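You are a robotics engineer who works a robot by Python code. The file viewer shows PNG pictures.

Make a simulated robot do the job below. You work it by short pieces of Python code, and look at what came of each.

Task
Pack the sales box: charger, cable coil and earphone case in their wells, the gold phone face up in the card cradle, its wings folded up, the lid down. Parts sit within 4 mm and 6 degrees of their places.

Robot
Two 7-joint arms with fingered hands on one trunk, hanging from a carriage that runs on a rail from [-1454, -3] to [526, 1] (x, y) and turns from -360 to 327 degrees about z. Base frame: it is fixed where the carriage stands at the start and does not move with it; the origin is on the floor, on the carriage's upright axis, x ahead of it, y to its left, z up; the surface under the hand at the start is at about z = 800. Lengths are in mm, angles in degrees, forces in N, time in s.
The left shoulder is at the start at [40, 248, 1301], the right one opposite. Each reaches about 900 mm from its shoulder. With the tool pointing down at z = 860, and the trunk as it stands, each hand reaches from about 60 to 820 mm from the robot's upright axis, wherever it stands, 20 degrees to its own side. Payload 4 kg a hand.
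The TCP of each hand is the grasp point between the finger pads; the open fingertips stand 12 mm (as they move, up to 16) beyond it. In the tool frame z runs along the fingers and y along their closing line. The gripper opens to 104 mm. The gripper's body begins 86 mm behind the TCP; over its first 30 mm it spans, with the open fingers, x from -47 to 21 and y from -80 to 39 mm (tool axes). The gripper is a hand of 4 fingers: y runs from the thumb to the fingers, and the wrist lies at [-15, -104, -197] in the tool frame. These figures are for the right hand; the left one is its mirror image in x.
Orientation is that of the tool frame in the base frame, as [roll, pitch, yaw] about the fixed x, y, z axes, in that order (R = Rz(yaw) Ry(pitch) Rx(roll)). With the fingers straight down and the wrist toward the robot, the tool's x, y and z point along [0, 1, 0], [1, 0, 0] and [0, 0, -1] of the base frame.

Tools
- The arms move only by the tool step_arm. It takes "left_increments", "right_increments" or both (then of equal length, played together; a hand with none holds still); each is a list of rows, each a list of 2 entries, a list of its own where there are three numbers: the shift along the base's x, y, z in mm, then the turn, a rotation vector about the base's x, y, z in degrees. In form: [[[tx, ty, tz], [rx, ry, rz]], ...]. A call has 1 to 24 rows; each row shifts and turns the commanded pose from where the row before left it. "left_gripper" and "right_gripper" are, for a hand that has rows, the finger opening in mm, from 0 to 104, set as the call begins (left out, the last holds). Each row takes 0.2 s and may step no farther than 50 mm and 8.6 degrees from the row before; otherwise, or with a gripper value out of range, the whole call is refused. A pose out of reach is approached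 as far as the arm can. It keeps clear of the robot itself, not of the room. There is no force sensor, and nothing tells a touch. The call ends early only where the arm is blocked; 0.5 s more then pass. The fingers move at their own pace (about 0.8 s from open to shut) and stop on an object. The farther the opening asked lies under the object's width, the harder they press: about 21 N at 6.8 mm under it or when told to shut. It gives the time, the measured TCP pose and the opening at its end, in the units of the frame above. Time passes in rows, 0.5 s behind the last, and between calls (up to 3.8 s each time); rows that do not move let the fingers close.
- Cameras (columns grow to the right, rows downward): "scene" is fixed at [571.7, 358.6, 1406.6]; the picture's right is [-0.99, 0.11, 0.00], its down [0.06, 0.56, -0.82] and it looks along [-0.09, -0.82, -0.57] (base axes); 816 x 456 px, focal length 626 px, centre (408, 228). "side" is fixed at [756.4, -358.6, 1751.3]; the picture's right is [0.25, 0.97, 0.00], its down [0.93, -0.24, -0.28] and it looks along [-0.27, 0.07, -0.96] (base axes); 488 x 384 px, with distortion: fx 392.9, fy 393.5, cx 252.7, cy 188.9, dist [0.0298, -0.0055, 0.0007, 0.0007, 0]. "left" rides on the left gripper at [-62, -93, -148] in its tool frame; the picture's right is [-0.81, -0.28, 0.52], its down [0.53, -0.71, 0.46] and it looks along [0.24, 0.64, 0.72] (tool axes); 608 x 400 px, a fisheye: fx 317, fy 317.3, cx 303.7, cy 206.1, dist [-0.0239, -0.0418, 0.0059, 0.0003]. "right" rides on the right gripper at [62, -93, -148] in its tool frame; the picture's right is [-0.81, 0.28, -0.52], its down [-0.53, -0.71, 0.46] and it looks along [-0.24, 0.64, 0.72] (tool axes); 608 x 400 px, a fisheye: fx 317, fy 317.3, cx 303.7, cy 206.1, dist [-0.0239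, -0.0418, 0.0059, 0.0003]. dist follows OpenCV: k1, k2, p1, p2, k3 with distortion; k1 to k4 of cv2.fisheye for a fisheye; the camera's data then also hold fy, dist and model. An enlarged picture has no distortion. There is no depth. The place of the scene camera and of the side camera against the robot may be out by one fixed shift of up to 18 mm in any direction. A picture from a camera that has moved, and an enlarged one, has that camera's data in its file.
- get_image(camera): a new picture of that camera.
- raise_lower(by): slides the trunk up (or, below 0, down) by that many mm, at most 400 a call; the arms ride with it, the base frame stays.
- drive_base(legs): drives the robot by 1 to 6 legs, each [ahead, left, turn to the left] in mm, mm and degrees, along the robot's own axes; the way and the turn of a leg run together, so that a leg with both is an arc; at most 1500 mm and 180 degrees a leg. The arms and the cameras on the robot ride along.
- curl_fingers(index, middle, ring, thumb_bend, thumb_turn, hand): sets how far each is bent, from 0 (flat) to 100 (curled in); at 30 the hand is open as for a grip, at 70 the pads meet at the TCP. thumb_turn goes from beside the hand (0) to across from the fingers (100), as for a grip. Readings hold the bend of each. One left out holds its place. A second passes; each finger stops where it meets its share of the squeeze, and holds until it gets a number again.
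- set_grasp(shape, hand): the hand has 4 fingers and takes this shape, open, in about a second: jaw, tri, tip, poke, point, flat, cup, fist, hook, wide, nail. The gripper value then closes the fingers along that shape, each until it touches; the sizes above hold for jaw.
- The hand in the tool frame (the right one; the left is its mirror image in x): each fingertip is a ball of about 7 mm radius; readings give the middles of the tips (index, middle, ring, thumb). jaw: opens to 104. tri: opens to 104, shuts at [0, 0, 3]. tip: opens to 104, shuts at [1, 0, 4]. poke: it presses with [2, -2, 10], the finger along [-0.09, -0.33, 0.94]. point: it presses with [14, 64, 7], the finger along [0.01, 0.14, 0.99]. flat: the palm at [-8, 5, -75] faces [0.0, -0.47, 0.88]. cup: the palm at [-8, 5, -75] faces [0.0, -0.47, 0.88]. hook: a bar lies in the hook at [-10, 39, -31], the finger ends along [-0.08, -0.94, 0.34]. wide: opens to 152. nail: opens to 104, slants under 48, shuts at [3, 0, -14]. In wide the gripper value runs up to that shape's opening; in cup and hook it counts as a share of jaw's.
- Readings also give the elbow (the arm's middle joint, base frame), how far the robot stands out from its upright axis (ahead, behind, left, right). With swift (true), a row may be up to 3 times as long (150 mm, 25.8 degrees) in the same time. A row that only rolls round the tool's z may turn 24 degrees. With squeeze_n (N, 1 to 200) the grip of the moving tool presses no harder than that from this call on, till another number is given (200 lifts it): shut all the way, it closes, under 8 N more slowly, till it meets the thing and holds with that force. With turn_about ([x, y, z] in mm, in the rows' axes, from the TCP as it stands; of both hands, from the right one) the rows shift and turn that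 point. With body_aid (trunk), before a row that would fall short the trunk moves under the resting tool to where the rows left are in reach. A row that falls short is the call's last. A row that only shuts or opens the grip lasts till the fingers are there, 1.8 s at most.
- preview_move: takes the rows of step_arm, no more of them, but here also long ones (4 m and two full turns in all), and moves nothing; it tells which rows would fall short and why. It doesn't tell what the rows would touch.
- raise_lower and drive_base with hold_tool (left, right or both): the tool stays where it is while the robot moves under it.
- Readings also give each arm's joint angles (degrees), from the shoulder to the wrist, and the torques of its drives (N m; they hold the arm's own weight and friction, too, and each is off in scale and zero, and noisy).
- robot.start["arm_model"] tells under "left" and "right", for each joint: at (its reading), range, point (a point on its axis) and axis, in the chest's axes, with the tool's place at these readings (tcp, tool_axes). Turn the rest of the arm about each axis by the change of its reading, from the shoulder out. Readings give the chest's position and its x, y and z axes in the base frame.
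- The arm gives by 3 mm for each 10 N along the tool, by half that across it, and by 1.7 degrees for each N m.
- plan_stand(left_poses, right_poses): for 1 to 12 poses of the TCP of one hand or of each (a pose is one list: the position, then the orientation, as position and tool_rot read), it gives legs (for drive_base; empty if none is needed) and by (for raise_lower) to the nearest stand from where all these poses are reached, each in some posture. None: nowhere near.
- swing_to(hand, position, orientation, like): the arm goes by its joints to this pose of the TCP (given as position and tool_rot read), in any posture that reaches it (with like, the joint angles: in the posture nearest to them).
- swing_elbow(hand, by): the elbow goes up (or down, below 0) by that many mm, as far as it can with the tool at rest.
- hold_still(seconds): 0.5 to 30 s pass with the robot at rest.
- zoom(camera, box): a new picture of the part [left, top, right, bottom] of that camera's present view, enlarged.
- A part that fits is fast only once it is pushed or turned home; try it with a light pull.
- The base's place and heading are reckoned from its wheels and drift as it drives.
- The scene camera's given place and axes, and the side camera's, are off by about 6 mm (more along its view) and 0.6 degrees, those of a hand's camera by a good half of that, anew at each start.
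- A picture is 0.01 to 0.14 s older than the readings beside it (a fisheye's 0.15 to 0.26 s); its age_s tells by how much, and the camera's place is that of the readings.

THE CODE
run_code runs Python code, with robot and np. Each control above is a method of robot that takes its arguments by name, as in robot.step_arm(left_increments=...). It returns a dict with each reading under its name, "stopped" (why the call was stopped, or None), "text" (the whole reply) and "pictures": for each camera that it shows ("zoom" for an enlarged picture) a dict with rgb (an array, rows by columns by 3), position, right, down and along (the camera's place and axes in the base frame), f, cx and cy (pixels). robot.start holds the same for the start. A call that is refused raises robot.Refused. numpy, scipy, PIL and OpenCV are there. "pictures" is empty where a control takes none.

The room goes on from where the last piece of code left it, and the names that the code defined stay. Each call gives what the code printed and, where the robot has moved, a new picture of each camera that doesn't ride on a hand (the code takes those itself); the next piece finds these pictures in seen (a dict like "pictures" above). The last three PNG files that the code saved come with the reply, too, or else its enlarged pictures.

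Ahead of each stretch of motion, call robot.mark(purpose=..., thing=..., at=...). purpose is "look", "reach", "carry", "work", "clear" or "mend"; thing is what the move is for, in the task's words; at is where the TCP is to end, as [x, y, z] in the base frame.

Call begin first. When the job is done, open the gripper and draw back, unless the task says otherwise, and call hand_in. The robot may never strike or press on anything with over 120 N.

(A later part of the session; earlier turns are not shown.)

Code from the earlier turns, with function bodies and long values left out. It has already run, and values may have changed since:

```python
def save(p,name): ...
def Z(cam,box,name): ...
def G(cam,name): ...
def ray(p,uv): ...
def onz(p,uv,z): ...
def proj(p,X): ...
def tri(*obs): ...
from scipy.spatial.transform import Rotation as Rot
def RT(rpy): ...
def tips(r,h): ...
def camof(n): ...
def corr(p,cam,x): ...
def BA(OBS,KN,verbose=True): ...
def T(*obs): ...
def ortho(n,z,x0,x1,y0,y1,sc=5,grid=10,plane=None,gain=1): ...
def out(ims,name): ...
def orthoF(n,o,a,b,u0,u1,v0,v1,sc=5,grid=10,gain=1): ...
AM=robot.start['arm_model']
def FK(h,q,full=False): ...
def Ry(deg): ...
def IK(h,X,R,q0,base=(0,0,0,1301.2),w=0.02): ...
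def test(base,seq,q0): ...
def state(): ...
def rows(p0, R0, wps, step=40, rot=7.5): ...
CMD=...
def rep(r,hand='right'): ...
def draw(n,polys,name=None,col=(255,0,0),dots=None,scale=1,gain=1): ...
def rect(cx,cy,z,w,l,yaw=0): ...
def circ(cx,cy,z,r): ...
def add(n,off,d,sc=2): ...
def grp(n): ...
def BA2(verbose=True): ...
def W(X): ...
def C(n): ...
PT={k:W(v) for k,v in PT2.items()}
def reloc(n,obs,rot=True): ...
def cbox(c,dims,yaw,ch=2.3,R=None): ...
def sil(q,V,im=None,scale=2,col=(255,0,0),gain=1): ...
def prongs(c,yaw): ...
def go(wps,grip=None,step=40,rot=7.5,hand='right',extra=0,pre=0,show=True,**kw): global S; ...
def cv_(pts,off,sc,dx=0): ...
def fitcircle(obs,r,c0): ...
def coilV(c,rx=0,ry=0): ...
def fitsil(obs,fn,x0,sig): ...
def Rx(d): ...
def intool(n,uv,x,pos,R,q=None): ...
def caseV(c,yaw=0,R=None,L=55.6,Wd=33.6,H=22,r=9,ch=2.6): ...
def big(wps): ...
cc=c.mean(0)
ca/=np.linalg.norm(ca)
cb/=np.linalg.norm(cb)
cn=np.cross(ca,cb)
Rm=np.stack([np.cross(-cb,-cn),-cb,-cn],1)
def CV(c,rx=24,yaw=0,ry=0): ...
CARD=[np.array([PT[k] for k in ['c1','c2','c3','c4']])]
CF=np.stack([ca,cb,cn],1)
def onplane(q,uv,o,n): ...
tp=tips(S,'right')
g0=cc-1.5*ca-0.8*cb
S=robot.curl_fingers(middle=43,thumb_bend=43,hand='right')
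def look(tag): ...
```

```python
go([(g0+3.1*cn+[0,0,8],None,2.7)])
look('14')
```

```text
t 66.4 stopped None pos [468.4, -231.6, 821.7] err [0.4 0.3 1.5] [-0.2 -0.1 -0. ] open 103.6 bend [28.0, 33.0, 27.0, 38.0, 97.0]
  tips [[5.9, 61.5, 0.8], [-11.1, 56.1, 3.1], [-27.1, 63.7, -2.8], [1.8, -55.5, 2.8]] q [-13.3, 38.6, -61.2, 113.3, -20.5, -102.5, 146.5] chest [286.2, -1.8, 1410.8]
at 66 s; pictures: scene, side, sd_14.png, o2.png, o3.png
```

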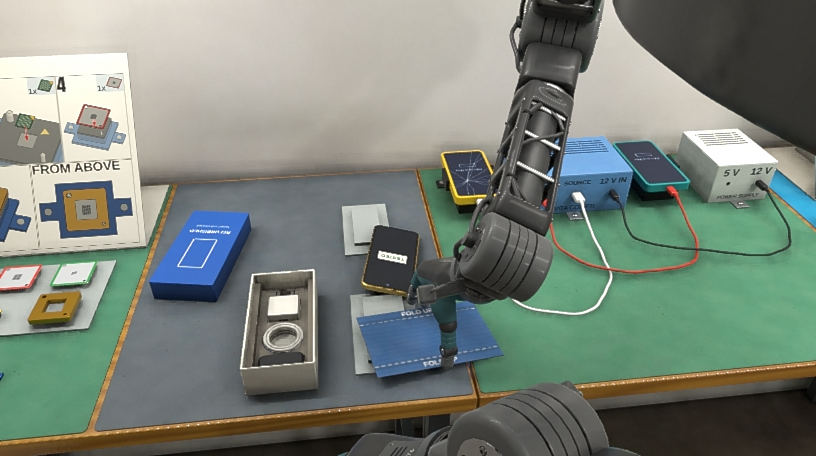

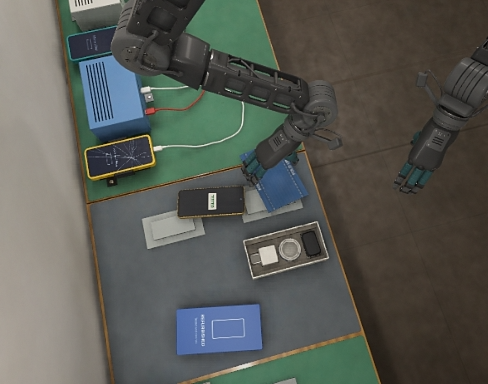

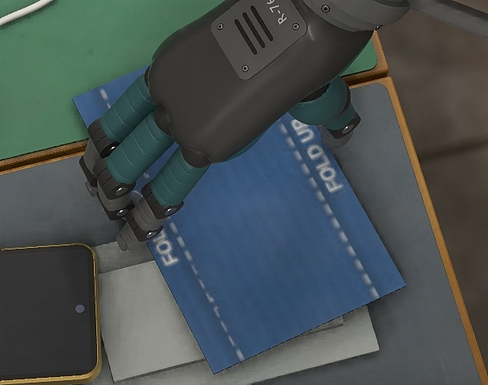

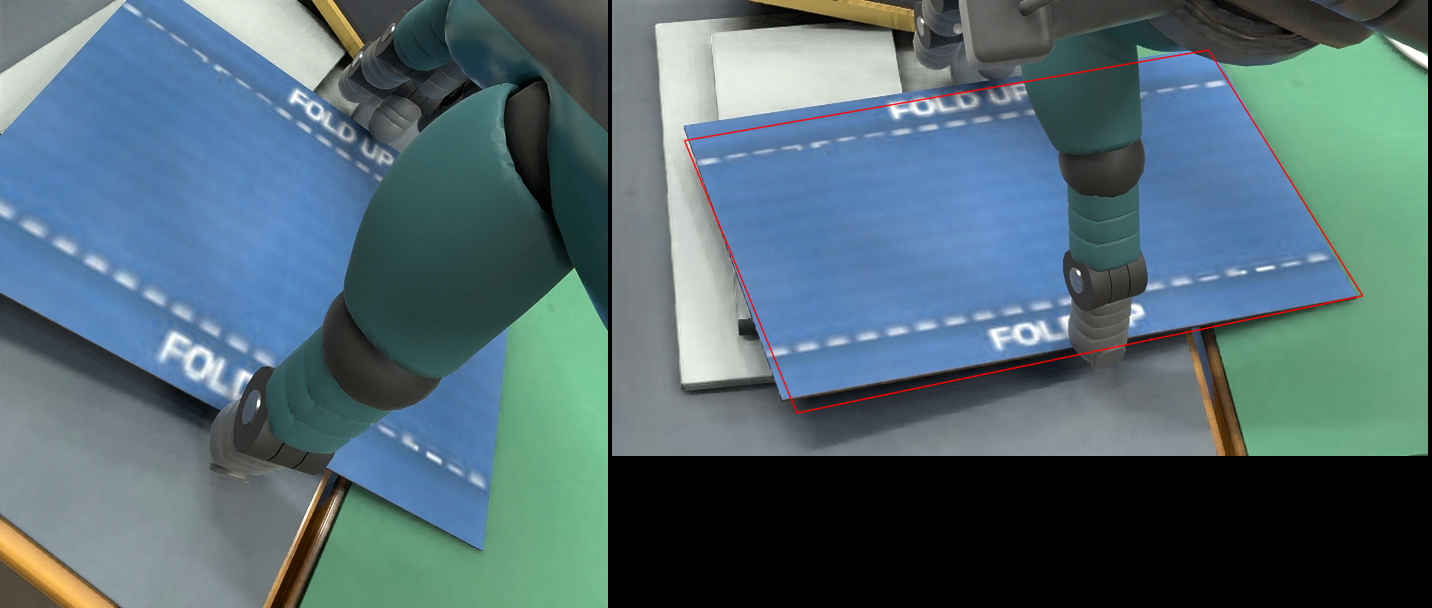

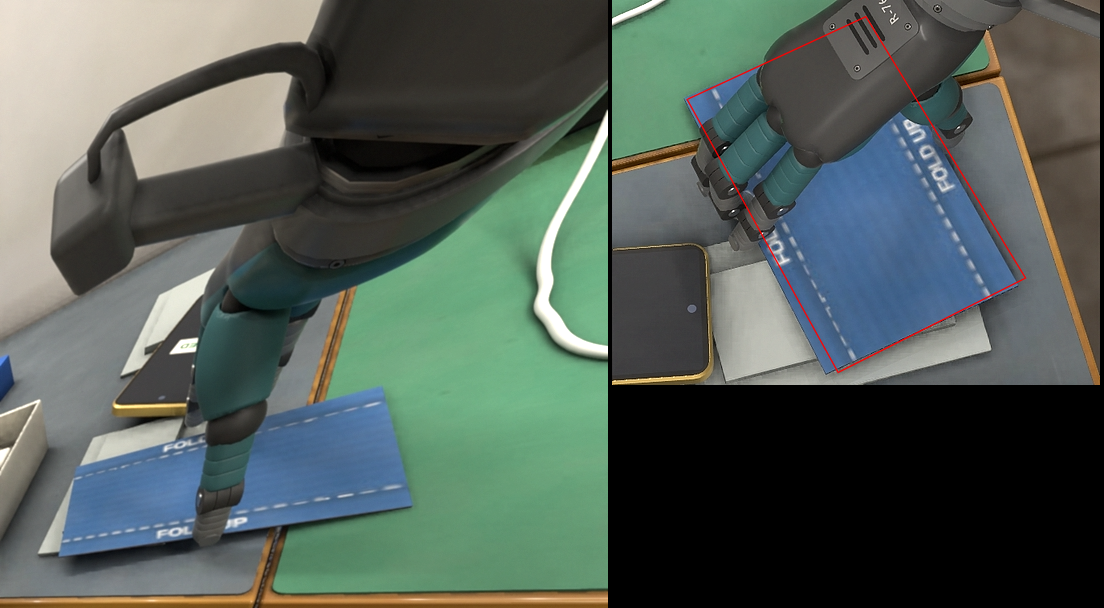

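```python
Z('scene',[345,300,405,385],'sc_15a');Z('scene',[455,295,515,375],'sc_15b');Z('side',[255,165,315,215],'sd_15')
Z('left',[445,15,500,95],'L15')
out([draw('sc_15a',CARD)[:,200:620],draw('sc_15b',CARD)[:,200:620],draw('sd_15',CARD)],'o1.png')
out([draw('L15',[],gain=1.3),draw('R14',[],gain=1.6,scale=3)[100:600,900:1450],draw('R14',[],gain=1.6,scale=3)[1050:1550,550:1050]],'o2.png')
pos=np.array([465.5,-231.9,850.2])
print('opening 96: index distal',intool('R11',(165,218),13.5,pos,Rm),'mid',intool('R11',(247,143),13.5,pos,Rm),'ring distal',intool('R11',(415,288),-19.5,pos,Rm),'thumb',intool('R12',(283,197),8.5,pos,Rm))
print('side: middle distal',intool('sd_10',(131.5,189),-3.5,pos,Rm),'mid',intool('sd_10',(132,167),-3.5,pos,Rm),'index',intool('sd_10',(172,205),13.5,pos,Rm),intool('sd_10',(185,184),13.5,pos,Rm))
```

```text
opening 96: index distal [ 13.5  46.7 -15.7] mid [ 13.5  46.  -33.9] ring distal [-19.5  53.9 -24.1] thumb [  8.5 -54.3 -19. ]
side: middle distal [ -3.5  65.9 -19.5] mid [ -3.5  64.8 -47.2] index [ 13.5  50.  -15.6] [ 13.5  42.2 -35.6]
at 66 s; pictures: L15.png, o1.png, o2.png
```

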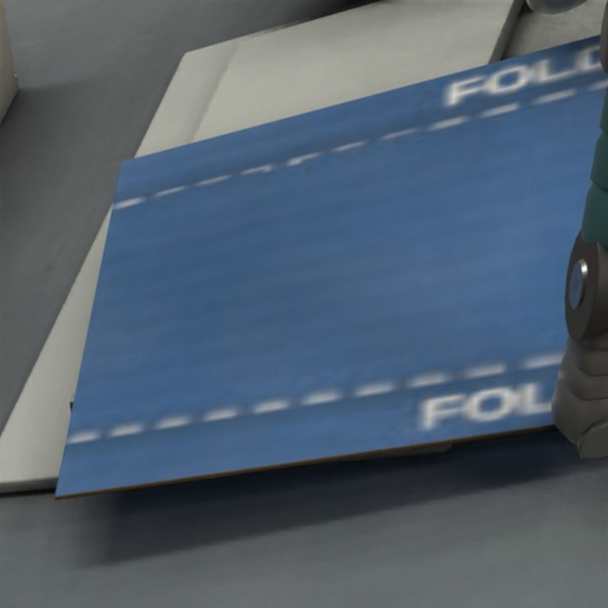

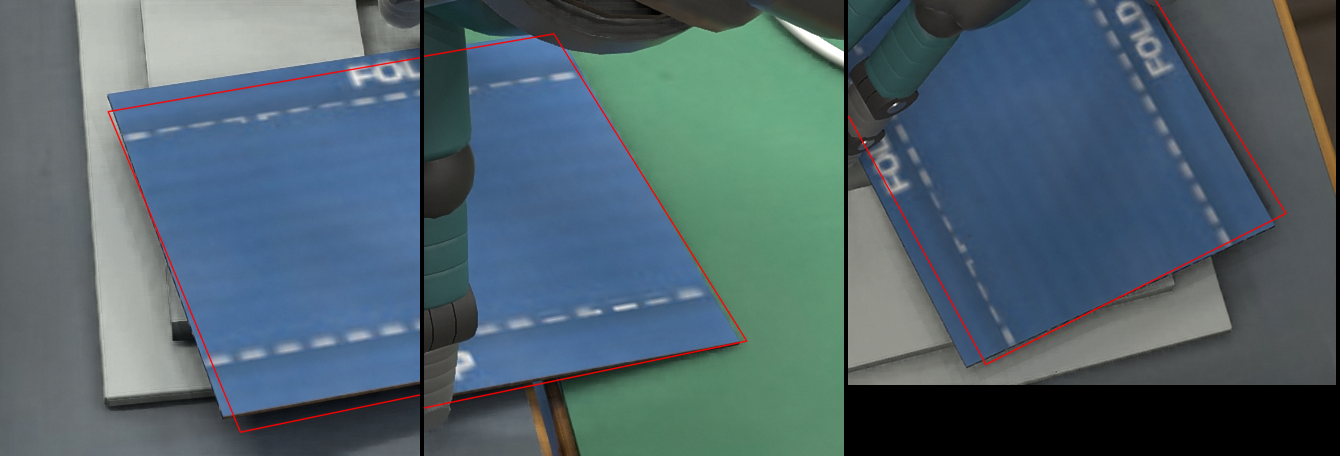

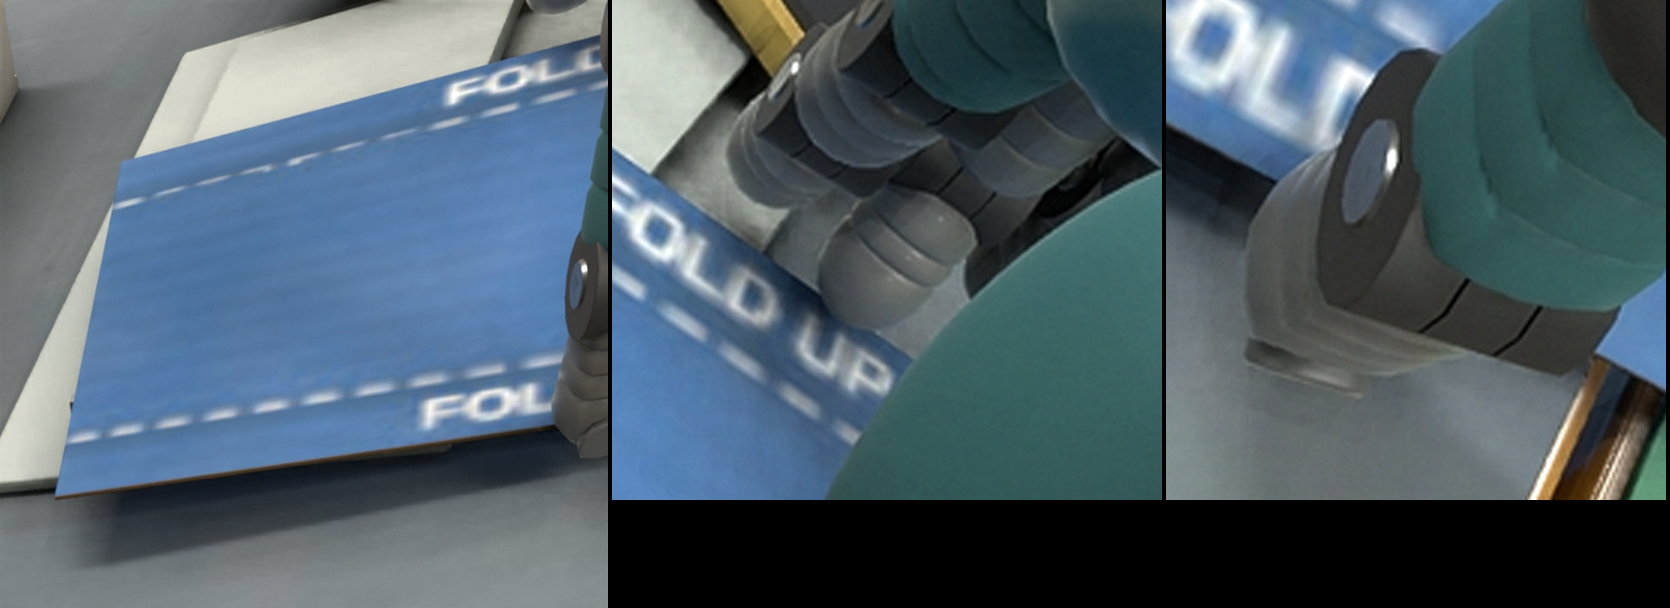

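```python
n1=T(('sc_15a',(307,95)),('sd_15',(118,367)));n4=T(('sc_15a',(423,416)),('sd_15',(426,228)));print(n1,n4)
print('c3',onz(C('sc_15b'),(520,343),800.3),'c2',onz(C('sd_14'),(73,95),803.3))
print('front edge',[onz(C('sd_14'),uv,799).round(1) for uv in [(392,85),(440,205),(487,320)]],[onz(C('sc_0'),uv,799).round(1) for uv in [(300,412),(470,398)]])
print('mat edge',[onz(C('sd_14'),uv,800).round(1) for uv in [(392,108),(430,200),(487,345)]])
Z('side',[270,130,350,230],'sd_16'); Z('left',[380,40,608,150],'L16')
out(ortho('sd_16',800,360,620,-320,-110,4.5),'o1.png')
```

```text
(array([ 563.5, -271. ,  818. ]), [0.2, 0.2]) (array([ 543.6, -164.9,  815.6]), [0.2, 0.2])
c3 [ 376.43 -196.11  800.3 ] c2 [ 396.38 -301.75  803.3 ]
front edge [array([ 431.8, -136.3,  799. ]), array([ 502.1, -131.4,  799. ]), array([ 567.3, -126.3,  799. ])] [array([ 638.2, -138.3,  799. ]), array([ 434.9, -134.2,  799. ])]
mat edge [array([ 444.6, -140.3,  800. ]), array([ 498.5, -135.9,  800. ]), array([ 580. , -130.5,  800. ])]
at 66 s; pictures: sd_16.png, L16.png, o1.png
```

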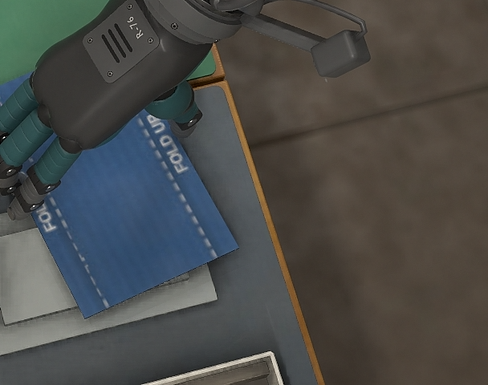

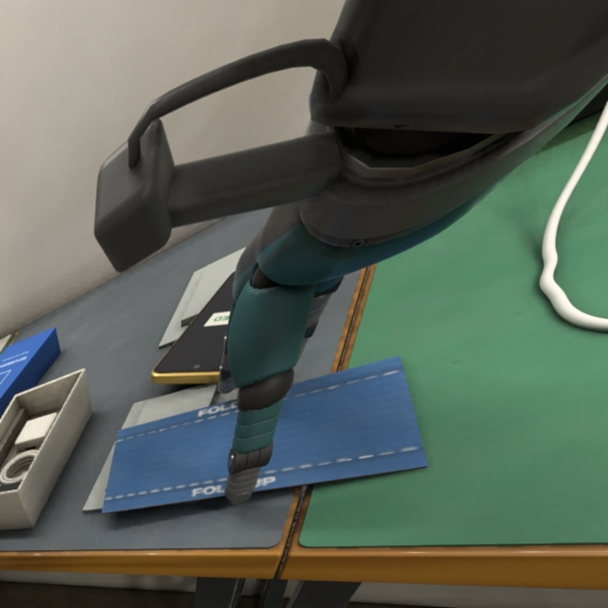

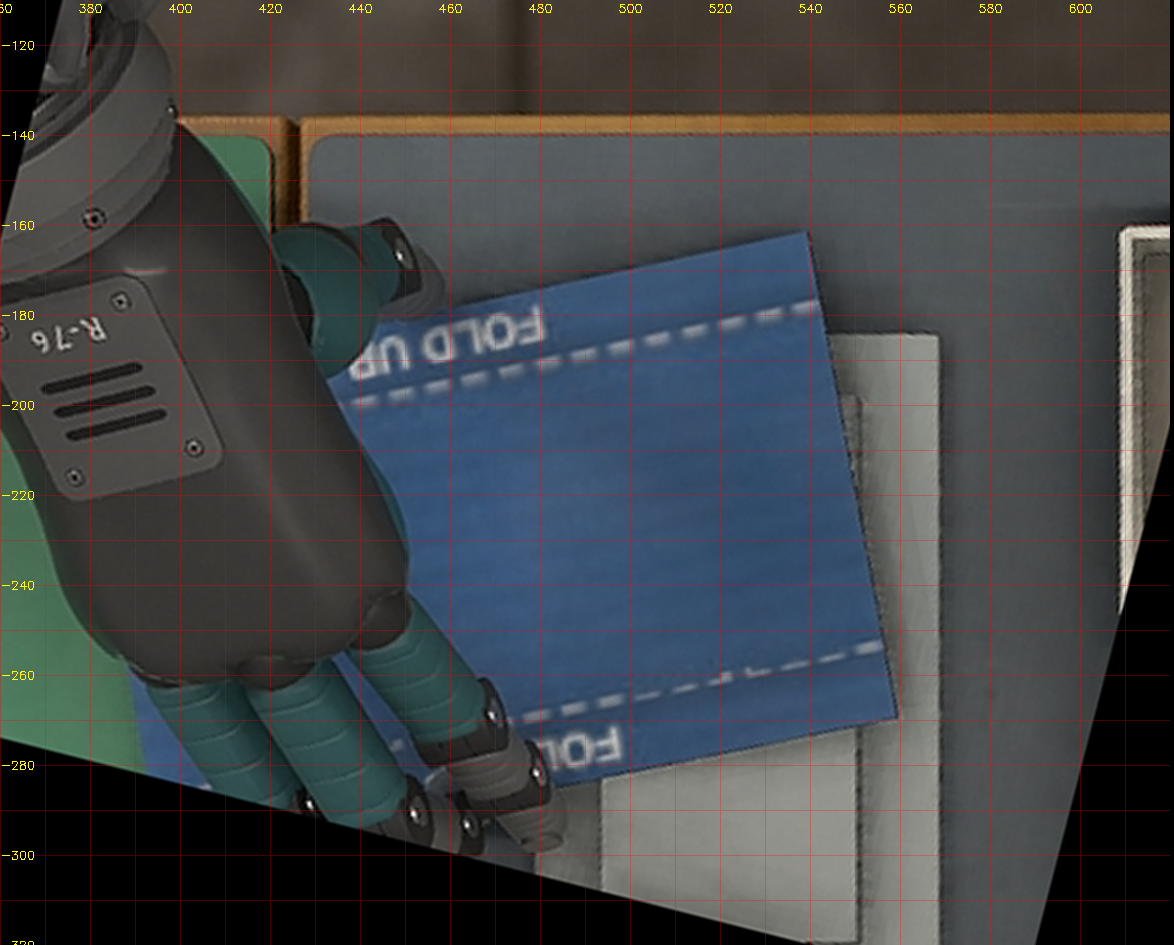

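```python
def Rz(d): return Rot.from_euler('z',d,degrees=True).as_matrix()
def Rthumb(h,p): # thumb below, pitch p from vertical
    s_,c_=np.sin(np.radians(p)),np.cos(np.radians(p)); y=np.array([c_,0,s_]); z=np.array([s_,0,-c_]); return Rz(h)@np.stack([np.cross(y,z),y,z],1)
def Rpalm(h,t):
    s_,c_=np.sin(np.radians(t)),np.cos(np.radians(t)); z=np.array([c_,0,-s_]); y=np.array([-s_,0,-c_]); return Rz(h)@np.stack([np.cross(y,z),y,z],1)
rng=np.random.default_rng(0)
def multi(h,seq,b,n=25):
    rg=np.array(AM[h]['range']); res=[]
    for i in range(n):
        q=rng.uniform(rg[:,0],rg[:,1])*0.8; qs=[];es=0
        for X,R in seq:
            q,e,el=IK(h,X,R,q,b); qs.append((q,el)); es=max(es,e)
            if e>1: break
        if es<1:
            m=min(np.min(np.minimum(q-rg[:,0],rg[:,1]-q)) for q,_ in qs); j=max(np.abs(qs[k+1][0]-qs[k][0]).max() for k in range(len(qs)-1))
            res.append((m,j,qs))
    res.sort(key=lambda t:-(t[0]-0.3*max(0,t[1]-45)))
    print(h,b,len(res))
    for m,j,qs in res[:2]:
        print('  margin',round(m),'jump',round(j)); [print('    ',q.round(0),el.round(0)) for q,el in (qs[0],qs[-1])]
for nm,f in [('palm',lambda h:Rpalm(h,12)),('thumb',lambda h:Rthumb(h,60))]:
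    seq=[((525,-137,812),f(-79)),((540,-145,880),f(-60)),((570,-165,885),f(-35)),((600,-190,880),f(-10)),((610,-193,848),f(0))]
    print(nm)
    for h in('left','right'):
        multi(h,seq,(286,0,0,1300),14)
print(S['left_joint angles'],S['right_joint angles'])
```

```text
palm
left (286, 0, 0, 1300) 2
  margin 10 jump 25
     [  60.   16. -127.  111.    2.  -37. -117.] [ 592.  316. 1124.]
     [ 14. -13. -84.  79. -28. -89. -96.] [ 402.  143. 1001.]
  margin 9 jump 24
     [  48.   23. -115.  111.    8.  -38. -136.] [ 548.  349. 1084.]
     [ 14. -14. -84.  79. -29. -89. -96.] [ 401.  143. 1001.]
right (286, 0, 0, 1300) 4
  margin 9 jump 21
     [-26. -13. -35. 100. 116. 100. 108.] [ 214. -156. 1008.]
     [-30.  40. -37. 131. 152.  60.  63.] [ 219. -444. 1063.]
  margin 9 jump 21
     [-25. -13. -36. 100. 117. 100. 108.] [ 216. -160. 1006.]
     [-30.  40. -37. 131. 152.  60.  63.] [ 219. -444. 1063.]
thumb
left (286, 0, 0, 1300) 5
  margin 10 jump 31
     [  42.   21. -121.   86. -118.  -50.  159.] [ 524.  343. 1059.]
     [  3. -13. -83.  59. -98. -85. 108.] [344. 145. 991.]
  margin 10 jump 30
     [  30.   26. -104.   86.   41.   40.  -11.] [ 471.  365. 1033.]
     [  0. -13. -79.  59.  78.  83. -71.] [333. 143. 992.]
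right (286, 0, 0, 1300) 0
[-12.2, 38.0, -51.3, 122.1, -3.4, -50.0, 26.7] [-13.3, 38.6, -61.2, 113.3, -20.5, -102.5, 146.5]
at 66 s; pictures: none, as the robot has not moved
```

```python
seq=[((560,20,890),Ry(10)),((540,-30,880),Rz(-68)@Rot.from_euler('y',-25,degrees=True).as_matrix()@Ry(120)),((490,-85,830),Rpalm(-68,40)),((505,-122,812),Rpalm(-68,40)),((505,-122,860),Rpalm(-68,0)),((530,-140,880),Rpalm(-50,0)),((565,-165,885),Rpalm(-25,0)),((600,-188,875),Rpalm(0,0)),((608,-188,849),Rpalm(0,10))]
for zt in(1410,1340,1280):
    q=np.array(S['left_joint angles']); print(zt)
    for X,R in seq:
        q,e,el=IK('left',X,R,q,(286,0,0,zt)); print('  ',X,q.round(0),round(e,1),el.round(0))
multi('left',seq[3:],(286,0,0,1300),20)
```

```text
1410
   (560, 20, 890) [-20.  12. -51. 115. -41. -75.  65.] 0.0 [ 236.  293. 1100.]
   (540, -30, 880) [-25.   4. -51. 109. -45. -76. 112.] 0.0 [ 207.  248. 1107.]
   (490, -85, 830) [-32.  -6. -38. 103. -16. -69. 146.] 0.0 [ 175.  197. 1126.]
   (505, -122, 812) [-26.  -9. -41.  93. -17. -68. 151.] 0.0 [ 209.  180. 1113.]
   (505, -122, 860) [-27.  11. -42.  97.  33. -26. 125.] 0.0 [ 198.  288. 1113.]
   (530, -140, 880) [-39.  -7. -33.  97.  11. -19. 134.] 0.0 [ 143.  193. 1146.]
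   (565, -165, 885) [-43. -23. -29.  88. -30.  -8. 172.] 24.2 [ 146.  108. 1178.]
   (600, -188, 875) [-37. -23. -26.  82. -15.  -1. 172.] 102.9 [ 173.  109. 1158.]
   (608, -188, 849) [-33. -23. -25.  81. -12. -12. 172.] 106.3 [ 188.  109. 1149.]
1340
   (560, 20, 890) [-23.   9. -50. 125. -43. -82.  55.] 0.0 [ 219.  274. 1033.]
   (540, -30, 880) [-28.   2. -52. 120. -48. -83. 103.] 0.0 [ 191.  234. 1044.]
   (490, -85, 830) [-35.  -6. -42. 115. -19. -79. 145.] 0.0 [ 161.  195. 1064.]
   (505, -122, 812) [-28.  -8. -44. 106. -18. -78. 150.] 0.0 [ 194.  181. 1050.]
   (505, -122, 860) [-34.   9. -39. 111.  24. -36. 129.] 0.0 [ 163.  281. 1059.]
   (530, -140, 880) [-45.  -6. -37. 110.   1. -28. 141.] 0.0 [ 118.  194. 1095.]
   (565, -165, 885) [-50. -23. -36. 101. -35. -15. 172.] 21.0 [ 117.  105. 1135.]
   (600, -188, 875) [-45. -23. -32.  96. -21.  -9. 172.] 103.2 [ 140.  106. 1113.]
   (608, -188, 849) [-41. -23. -31.  96. -18. -21. 172.] 107.4 [ 155.  107. 1101.]
1280
   (560, 20, 890) [-25.   3. -50. 133. -46. -88.  45.] 0.0 [207. 243. 977.]
   (540, -30, 880) [-30.  -2. -54. 127. -52. -89.  96.] 0.0 [180. 211. 991.]
   (490, -85, 830) [-36.  -7. -46. 123. -22. -88. 145.] 0.0 [ 155.  187. 1009.]
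   (505, -122, 812) [-29.  -9. -48. 114. -21. -87. 150.] 0.0 [189. 175. 993.]
   (505, -122, 860) [-38.   8. -39. 122.  18. -44. 133.] 0.0 [ 145.  275. 1010.]
   (530, -140, 880) [-48.  -6. -41. 120.  -7. -35. 147.] 0.0 [ 104.  196. 1047.]
   (565, -165, 885) [-56. -23. -42. 110. -39. -22. 172.] 18.9 [  99.  102. 1097.]
   (600, -188, 875) [-50. -23. -38. 107. -27. -16. 172.] 103.6 [ 118.  104. 1074.]
   (608, -188, 849) [-46. -23. -36. 106. -24. -28. 172.] 108.5 [ 134.  105. 1059.]
left (286, 0, 0, 1300) 3
  margin 10 jump 52
     [  49.   11. -110.  112.   33.  -74. -135.] [ 564.  282. 1080.]
     [ 10. -13. -82.  79. -35. -87. -98.] [382. 146. 996.]
  margin 3 jump 87
     [-31. -11. -45. 112. 158.  83. -33.] [ 180.  166. 1020.]
     [ -0. -15. -73.  79. 134.  81.  75.] [333. 136. 994.]
at 66 s; pictures: none, as the robot has not moved
```

```python
robot.mark(purpose='mend',thing='card cradle',at=[457,-200,812])
cc2=np.array([470,-233.5,809.25]); dR=Rz(-2.1); ca2,cb2,cn2=dR@ca,dR@cb,dR@cn; Rm2=dR@Rm
g0=cc2-1.5*ca2-0.8*cb2
go([(g0+12*cn2,Rm2,2),(g0+2.7*cn2,None,4)],grip=115,squeeze_n=3)
go([],grip=101,extra=3)
dR=Rz(11.4); cc3=np.array([458,-199.5,808.9]); Rm3=dR@Rm2
w=[(cc3+dR@(g0+2.7*cn2-cc2),Rm3,6)]
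t=robot.preview_move(right_increments=rows(*CMD['right'],w))['text']; print(t)
if 'short' not in t: go(w)
Z('scene',[345,305,525,415],'sc_17');Z('side',[245,130,335,215],'sd_17');Z('left',[435,20,608,125],'L17')
out(ortho('sd_17',811,340,620,-300,-90,4),'o1.png')
```

```text
t 67.6 stopped None pos [467.9, -235.1, 811.2] err [-0.5 -0.6 -0.6] [-0.1 -0.1  0.3] open 115.9 bend [28.0, 27.0, 26.0, 17.0, 97.0]
  tips [[5.8, 64.1, -0.9], [-10.7, 64.5, 0.7], [-26.9, 65.4, -2.1], [-0.1, -65.2, -1.6]] q [-13.6, 37.8, -60.3, 111.5, -20.0, -101.7, 147.7] chest [286.2, -1.8, 1410.8]
t 68.9 stopped None pos [468.8, -235.1, 813.1] err [ 0.4 -0.6  1.3] [-0.3 -0.1  0.3] open 104.4 bend [30.0, 30.0, 32.0, 33.0, 97.0]
  tips [[6.3, 58.4, 3.4], [-11.2, 59.5, 3.4], [-27.2, 56.5, 0.8], [0.1, -60.9, 0.9]] q [-13.6, 37.8, -60.3, 111.6, -20.1, -101.9, 147.7] chest [286.3, -2.0, 1410.8]
every row is in reach
right fingertips at the last pose, as now bent (base frame): [[483.0, -252.0, 810.0], [468.0, -260.0, 809.0], [452.0, -263.0, 810.0], [433.0, -143.0, 809.0]]
t 70.6 stopped None pos [456.4, -201.1, 812.2] err [-0.3 -0.3  0.7] [-0.2 -0.2 -0.3] open 97.7 bend [29.0, 30.0, 32.0, 35.0, 97.0]
  tips [[4.7, 58.9, 2.7], [-11.2, 59.5, 3.4], [-28.0, 57.1, -0.5], [-1.9, -60.1, 1.1]] q [-12.7, 36.5, -66.5, 111.1, -26.3, -100.3, 142.8] chest [286.4, -2.2, 1410.8]
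at 71 s; pictures: scene, side, sd_17.png, L17.png, o1.png
```

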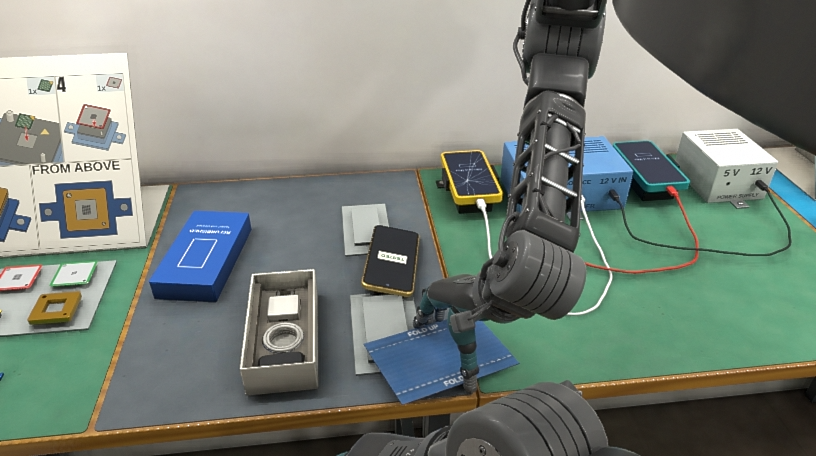

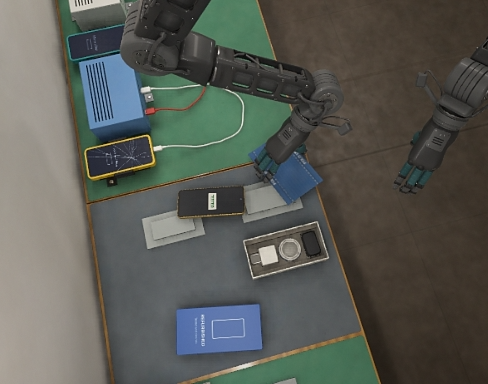

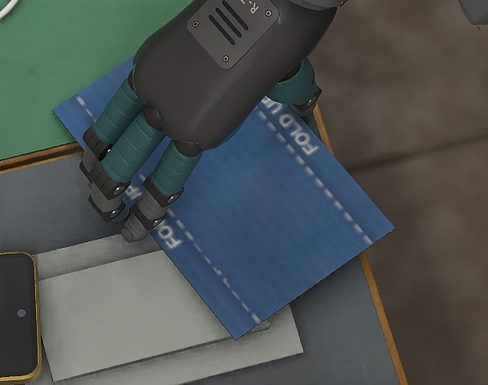

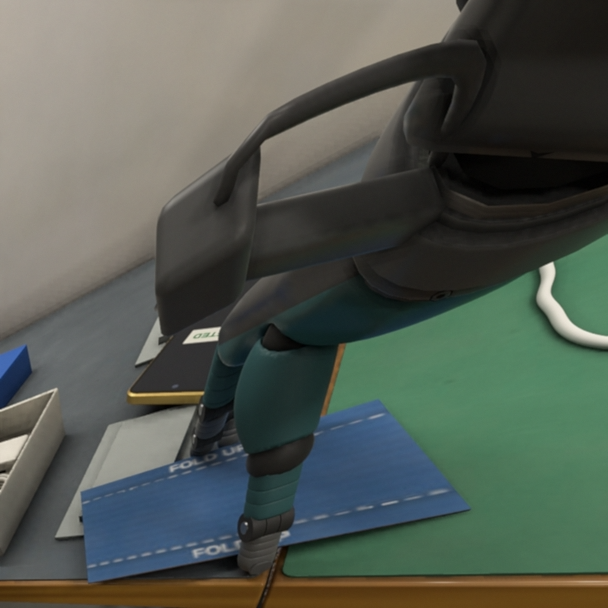

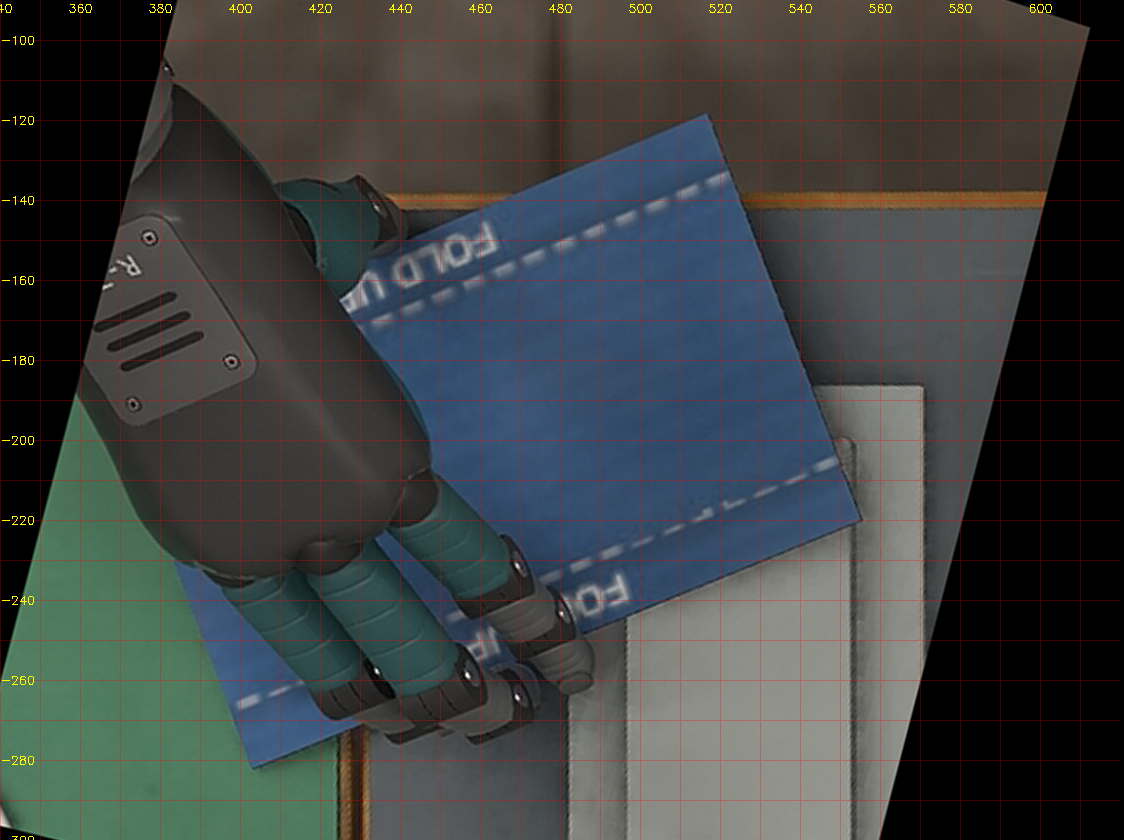

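```python
l=np.array([PT[k] for k in ['l1','l2','l3','l4']]); pc=l.mean(0)
pa=(l[0]+l[3]-l[1]-l[2]); pa/=np.linalg.norm(pa); pb=PT['dot']-pc; pb-=pa*(pb@pa); pb/=np.linalg.norm(pb); pn=np.cross(pa,pb)
phc=pc-2.4*pb; print(phc,pa,pb,pn)
Rph=np.stack([np.cross(pa,-pn),pa,-pn],1)
robot.mark(purpose='clear',thing='card cradle',at=[490,-400,950])
p0=CMD['right'][0]
w=[(p0+[0,0,8],None,8),(p0+[0,-5,45],None,20),((490,-400,950),Rph,30)]
t=robot.preview_move(right_increments=rows(*CMD['right'],w))['text']; print(t)
if 'short' not in t: go(w,grip=116,pre=1)
Z('scene',[345,305,525,415],'sc_17');Z('side',[245,130,335,215],'sd_17');Z('left',[435,20,608,125],'L17')
seq=[((480,-40,860),Rpalm(-68,40)),((505,-122,812),Rpalm(-68,40)),((505,-122,860),Rpalm(-68,0)),((530,-140,880),Rpalm(-50,0)),((565,-165,885),Rpalm(-25,0)),((600,-188,875),Rpalm(0,0)),((608,-188,849),Rpalm(0,10))]
for zt in(1410,1340,1280):
    q=np.array([49,11,-110,112,33,-74,-135]); print(zt)
    for X,R in seq:
        q,e,el=IK('left',X,R,q,(286,0,0,zt)); print('  ',X,q.round(0),round(e,1),el.round(0))
```

```text
[ 501.35 -397.46  819.31] [ 0.96 -0.21  0.17] [0.2  0.98 0.06] [-0.18 -0.02  0.98]
every row is in reach
right fingertips at the last pose, as now bent (base frame): [[548.0, -407.0, 957.0], [546.0, -423.0, 957.0], [539.0, -439.0, 958.0], [432.0, -388.0, 939.0]]
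t 74.5 stopped None pos [487.7, -399.6, 947.5] err [-2.3  0.4 -2.5] [-0.1  0.2  0.3] open 114.4 bend [25.0, 27.0, 26.0, 10.0, 98.0]
  tips [[5.8, 64.0, -0.1], [-10.9, 65.1, 1.5], [-29.0, 65.6, -3.1], [0.1, -65.3, -1.7]] q [-15.6, 98.7, -71.0, 133.5, -51.6, -59.3, 142.2] chest [286.2, 0.7, 1412.3]
1410
   (480, -40, 860) [  43.   24. -115.  114.   21.  -66. -136.] 0.0 [ 528.  354. 1177.]
   (505, -122, 812) [  41.    8. -114.   93.   27.  -61. -139.] 0.0 [ 530.  268. 1156.]
   (505, -122, 860) [  19.   27.  -99.   97.  -33.  -26. -119.] 0.0 [ 422.  370. 1123.]
   (530, -140, 880) [  11.   21.  -93.   97.  -39.  -42. -112.] 0.0 [ 386.  334. 1101.]
   (565, -165, 885) [   4.    4.  -86.   83.  -49.  -60. -100.] 0.0 [ 349.  243. 1085.]
   (600, -188, 875) [  8. -17. -86.  55. -49. -75. -79.] 0.0 [ 367.  122. 1112.]
   (608, -188, 849) [ 12. -17. -87.  55. -34. -74. -83.] 0.0 [ 389.  122. 1116.]
1340
   (480, -40, 860) [  50.   25. -114.  126.   26.  -74. -134.] 0.0 [ 551.  359. 1132.]
   (505, -122, 812) [  47.   10. -113.  106.   31.  -69. -135.] 0.0 [ 557.  277. 1111.]
   (505, -122, 860) [  28.   30. -105.  111.  -24.  -36. -122.] 0.0 [ 458.  387. 1077.]
   (530, -140, 880) [  19.   23.  -98.  110.  -31.  -53. -116.] 0.0 [ 421.  348. 1045.]
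   (565, -165, 885) [   8.    7.  -89.   97.  -42.  -70. -107.] 0.0 [ 370.  256. 1017.]
   (600, -188, 875) [  7. -13. -84.  72. -48. -83. -90.] 0.0 [ 365.  144. 1034.]
   (608, -188, 849) [ 11. -13. -84.  72. -34. -83. -92.] 0.0 [ 388.  143. 1038.]
1280
   (480, -40, 860) [  57.   24. -113.  134.   33.  -80. -129.] 0.0 [ 578.  353. 1101.]
   (505, -122, 812) [  54.   10. -112.  114.   37.  -74. -132.] 0.0 [ 583.  275. 1081.]
   (505, -122, 860) [  35.   32. -108.  122.  -17.  -44. -123.] 0.0 [ 487.  394. 1037.]
   (530, -140, 880) [  25.   23. -101.  120.  -25.  -62. -118.] 0.0 [451. 349. 997.]
   (565, -165, 885) [  11.    7.  -90.  107.  -38.  -78. -112.] 0.0 [386. 256. 960.]
   (600, -188, 875) [  5. -13. -83.  83. -49. -88. -99.] 0.0 [358. 147. 972.]
   (608, -188, 849) [   9.  -13.  -81.   83.  -36.  -89. -100.] 0.0 [379. 146. 975.]
at 74 s; pictures: scene, side, sc_17.png, sd_17.png, L17.png
```

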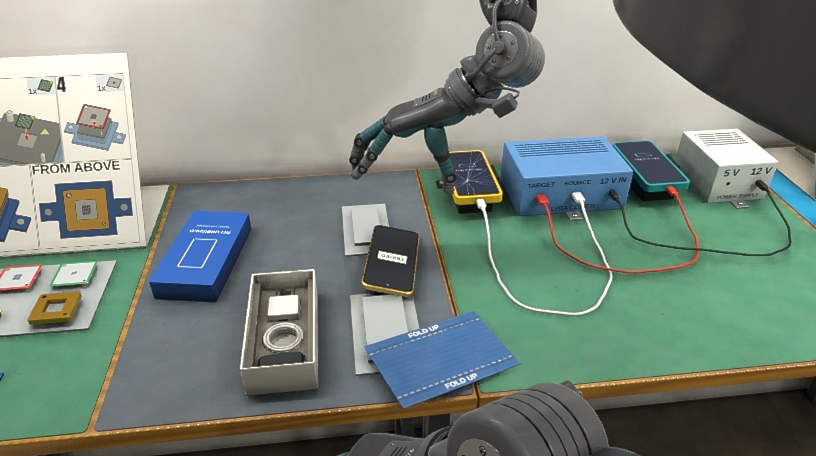

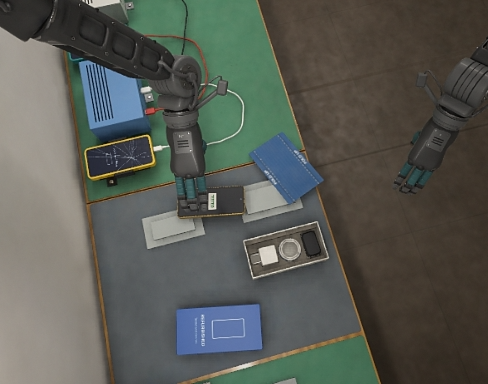

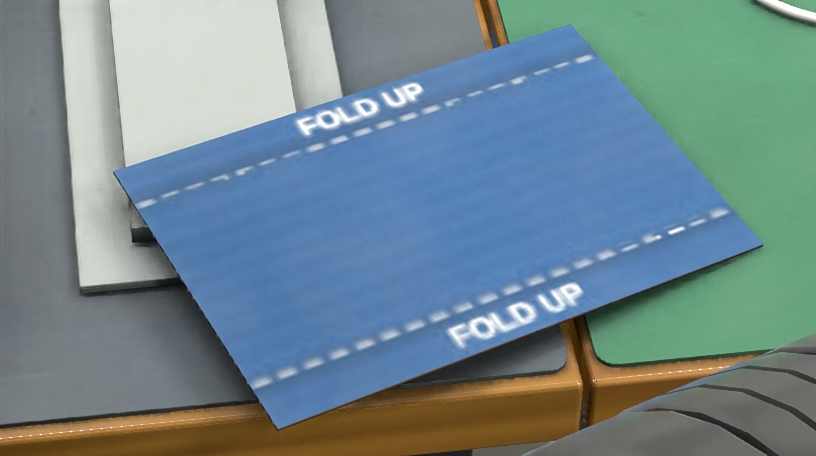

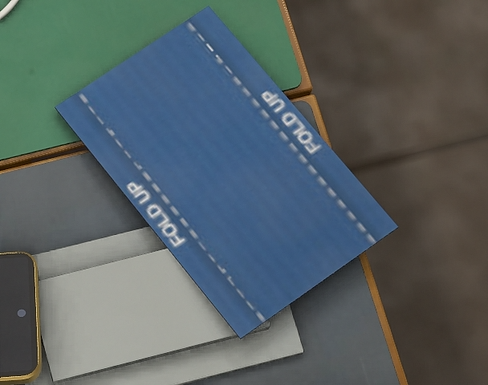

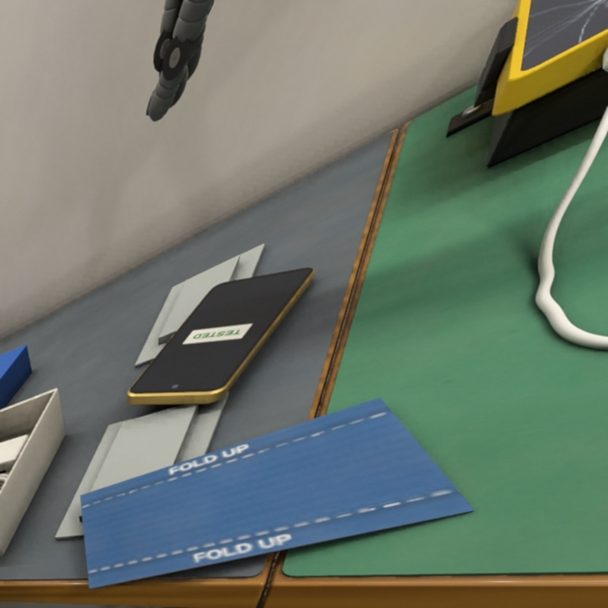

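```python
c=np.array([T(('sc_17',a),('sd_17',b))[0] for a,b in [((114,173),(241,338)),((571,24),(54,107)),((763,245),(209,6)),((277,429),(397,227))]]); print(c)
cc=c.mean(0); ca=c[0]+c[3]-c[1]-c[2]; print(np.linalg.norm(ca)/2); ca/=np.linalg.norm(ca); cb=c[2]+c[3]-c[0]-c[1]; print(np.linalg.norm(cb)/2); cb-=ca*(cb@ca); cb/=np.linalg.norm(cb); cn=np.cross(ca,cb); CF=np.stack([ca,cb,cn],1); CARD=[c]
print(cc,ca,cb,cn,np.degrees(np.arctan2(ca[1],ca[0])))
for u in (50,58,67,76): print(u,cc+u*ca+53.6*cb)
def Rcard(t):  # palm up, pointing along -cb, fingers pitched down by t against the card
    s_,c_=np.sin(np.radians(t)),np.cos(np.radians(t)); z=-cb*c_-cn*s_; y=cb*s_-cn*c_; return np.stack([np.cross(y,z),y,z],1)
print(CMD['left'][0],S['left_joint angles'])
hd=np.degrees(np.arctan2(-cb[1],-cb[0]))
def Rint(f):
    h=-38+(hd-180+38)*f
    return Rz(h)@Rot.from_euler('y',50*f,degrees=True).as_matrix()@Ry(0)
q=np.array(S['left_joint angles'])
for f in np.linspace(0,1,8):
    X=np.array([545,60,880])*(1-f)+np.array([490,-70,835])*f
    q,e,el=IK('left',X,Rint(f),q,(286,0,0,1411)); print(round(f,2),q.round(0),round(e,1),el.round(0))
print(np.degrees(Rot.from_matrix(Rint(1)@Rcard(40).T).as_rotvec()))
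```

```text
[[ 556.5 -217.4  816.7]
 [ 399.  -279.9  803.8]
 [ 360.2 -178.4  800.4]
 [ 517.4 -117.4  812.9]]
169.50921803843005
108.07694018614703
[ 458.27 -198.27  808.45] [0.93 0.36 0.07] [-0.36  0.93 -0.03] [-0.08  0.    1.  ] 21.42689146079672
50 [ 485.24 -130.14  810.4 ]
58 [ 492.67 -127.23  811.  ]
67 [ 501.02 -123.95  811.67]
76 [ 509.38 -120.67  812.35]
[545.  60. 880.] [-12.2, 37.9, -51.3, 121.9, -3.4, -49.8, 26.7]
0.0 [-12.  39. -52. 122.  -4. -50.  28.] 0.0 [ 290.  431. 1144.]
0.14 [  6.  39. -63. 118.  24. -55.  -3.] 0.0 [ 367.  432. 1145.]
0.29 [ 19.  33. -73. 111.  38. -65. -30.] 0.0 [ 427.  398. 1140.]
0.43 [ 29.  25. -85. 105.  43. -74. -50.] 0.0 [ 478.  355. 1143.]
0.57 [ 36.  17. -96. 102.  42. -79. -68.] 0.0 [ 510.  316. 1150.]
0.71 [  37.   14. -104.  102.   35.  -81.  -89.] 0.0 [ 515.  298. 1150.]
0.86 [  36.   16. -107.  104.   25.  -77. -114.] 0.0 [ 506.  308. 1146.]
1.0 [  43.   18. -115.  105.   23.  -63. -137.] 0.0 [ 531.  321. 1168.]
[ 0.23  4.7  -0.07]
at 74 s; pictures: none, as the robot has not moved
```

```python
robot.mark(purpose='reach',thing='card cradle',at=[504,-130,816])
S=robot.set_grasp(shape='tri',hand='left')
def cpt(u,depth,n): return cc+u*ca+(54-depth)*cb+n*cn
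Rg=Rcard(40); stand=cpt(67,-22,4.3)
fs=np.linspace(0,1,25)[1:]; p0=np.array([545,60,880.])
Rfix=Rot.from_matrix(Rg@Rint(1).T).as_rotvec()
w=[]
for f in fs:
    g=f*0.9
    w.append((p0*(1-f)+np.array([484,-40,850])*f,Rot.from_rotvec(Rfix*g).as_matrix()@Rint(g),50))
rw=rows(*CMD['left'],w,rot=8.6); print(len(rw),max(np.linalg.norm(r[1]) for r in rw))
t=robot.preview_move(left_increments=rw)['text'] if len(rw)<=24 else 'short'; print(t)
if 'short' not in t:
    go(w,hand='left',rot=8.6,grip=14)
    w=[(cpt(67,-45,10),Rg,15),(stand,None,12)]
    t=robot.preview_move(left_increments=rows(*CMD['left'],w))['text']; print(t)
    if 'short' not in t: go(w,hand='left')
    Z('left',[190,150,420,380],'L18');Z('scene',[345,345,485,456],'sc_18');Z('side',[285,150,365,225],'sd_18')
    tp=tips(S,'left')[[0,1,3]]; print((tp-cc)@CF)
    out([draw('L18',CARD,dots=tp,gain=1.3),draw('sd_18',CARD,dots=tp,gain=1.3)],'o1.png'); out(draw('sc_18',CARD,dots=tp),'o2.png')
```

```text
24 8.16093685684958
every row is in reach
left fingertips at the last pose, as now bent (base frame): [[470.0, -6.0, 807.0], [457.0, -18.0, 804.0], [443.0, -34.0, 890.0], [512.0, -73.0, 894.0]]
t 80.7 stopped None pos [483.3, -40.4, 851.5] err [-0.7 -0.4  1.5] [-0.  -0.4  0.1] open 13.8 bend [65.0, 65.0, 95.0, 64.0, 100.0]
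  tips [[-9.1, 13.8, 4.5], [7.7, 13.4, 4.2], [25.0, -7.1, -56.6], [-0.5, -14.7, 3.2]] q [47.9, 13.3, -122.9, 109.7, 21.9, -73.2, -106.3] chest [286.1, 0.5, 1412.3]
every row is in reach
left fingertips at the last pose, as now bent (base frame): [[502.0, -95.0, 803.0], [486.0, -101.0, 802.0], [454.0, -77.0, 854.0], [498.0, -115.0, 826.0]]
t 82.3 stopped None pos [494.5, -104.3, 817.3] err [ 2.  -1.2  2.1] [ 0.1 -0.2  0.1] open 13.8 bend [65.0, 65.0, 95.0, 64.0, 100.0]
  tips [[-9.1, 13.8, 4.5], [7.7, 13.4, 4.2], [25.0, -7.1, -56.6], [-0.5, -14.7, 3.2]] q [39.6, 11.0, -116.0, 97.4, 17.9, -64.0, -134.7] chest [285.1, -1.1, 1410.6]
[[77.67 79.52 -7.21]
 [60.86 79.47 -6.77]
 [69.   62.17 15.42]]
at 82 s; pictures: scene, side, sd_18.png, o1.png, o2.png
```

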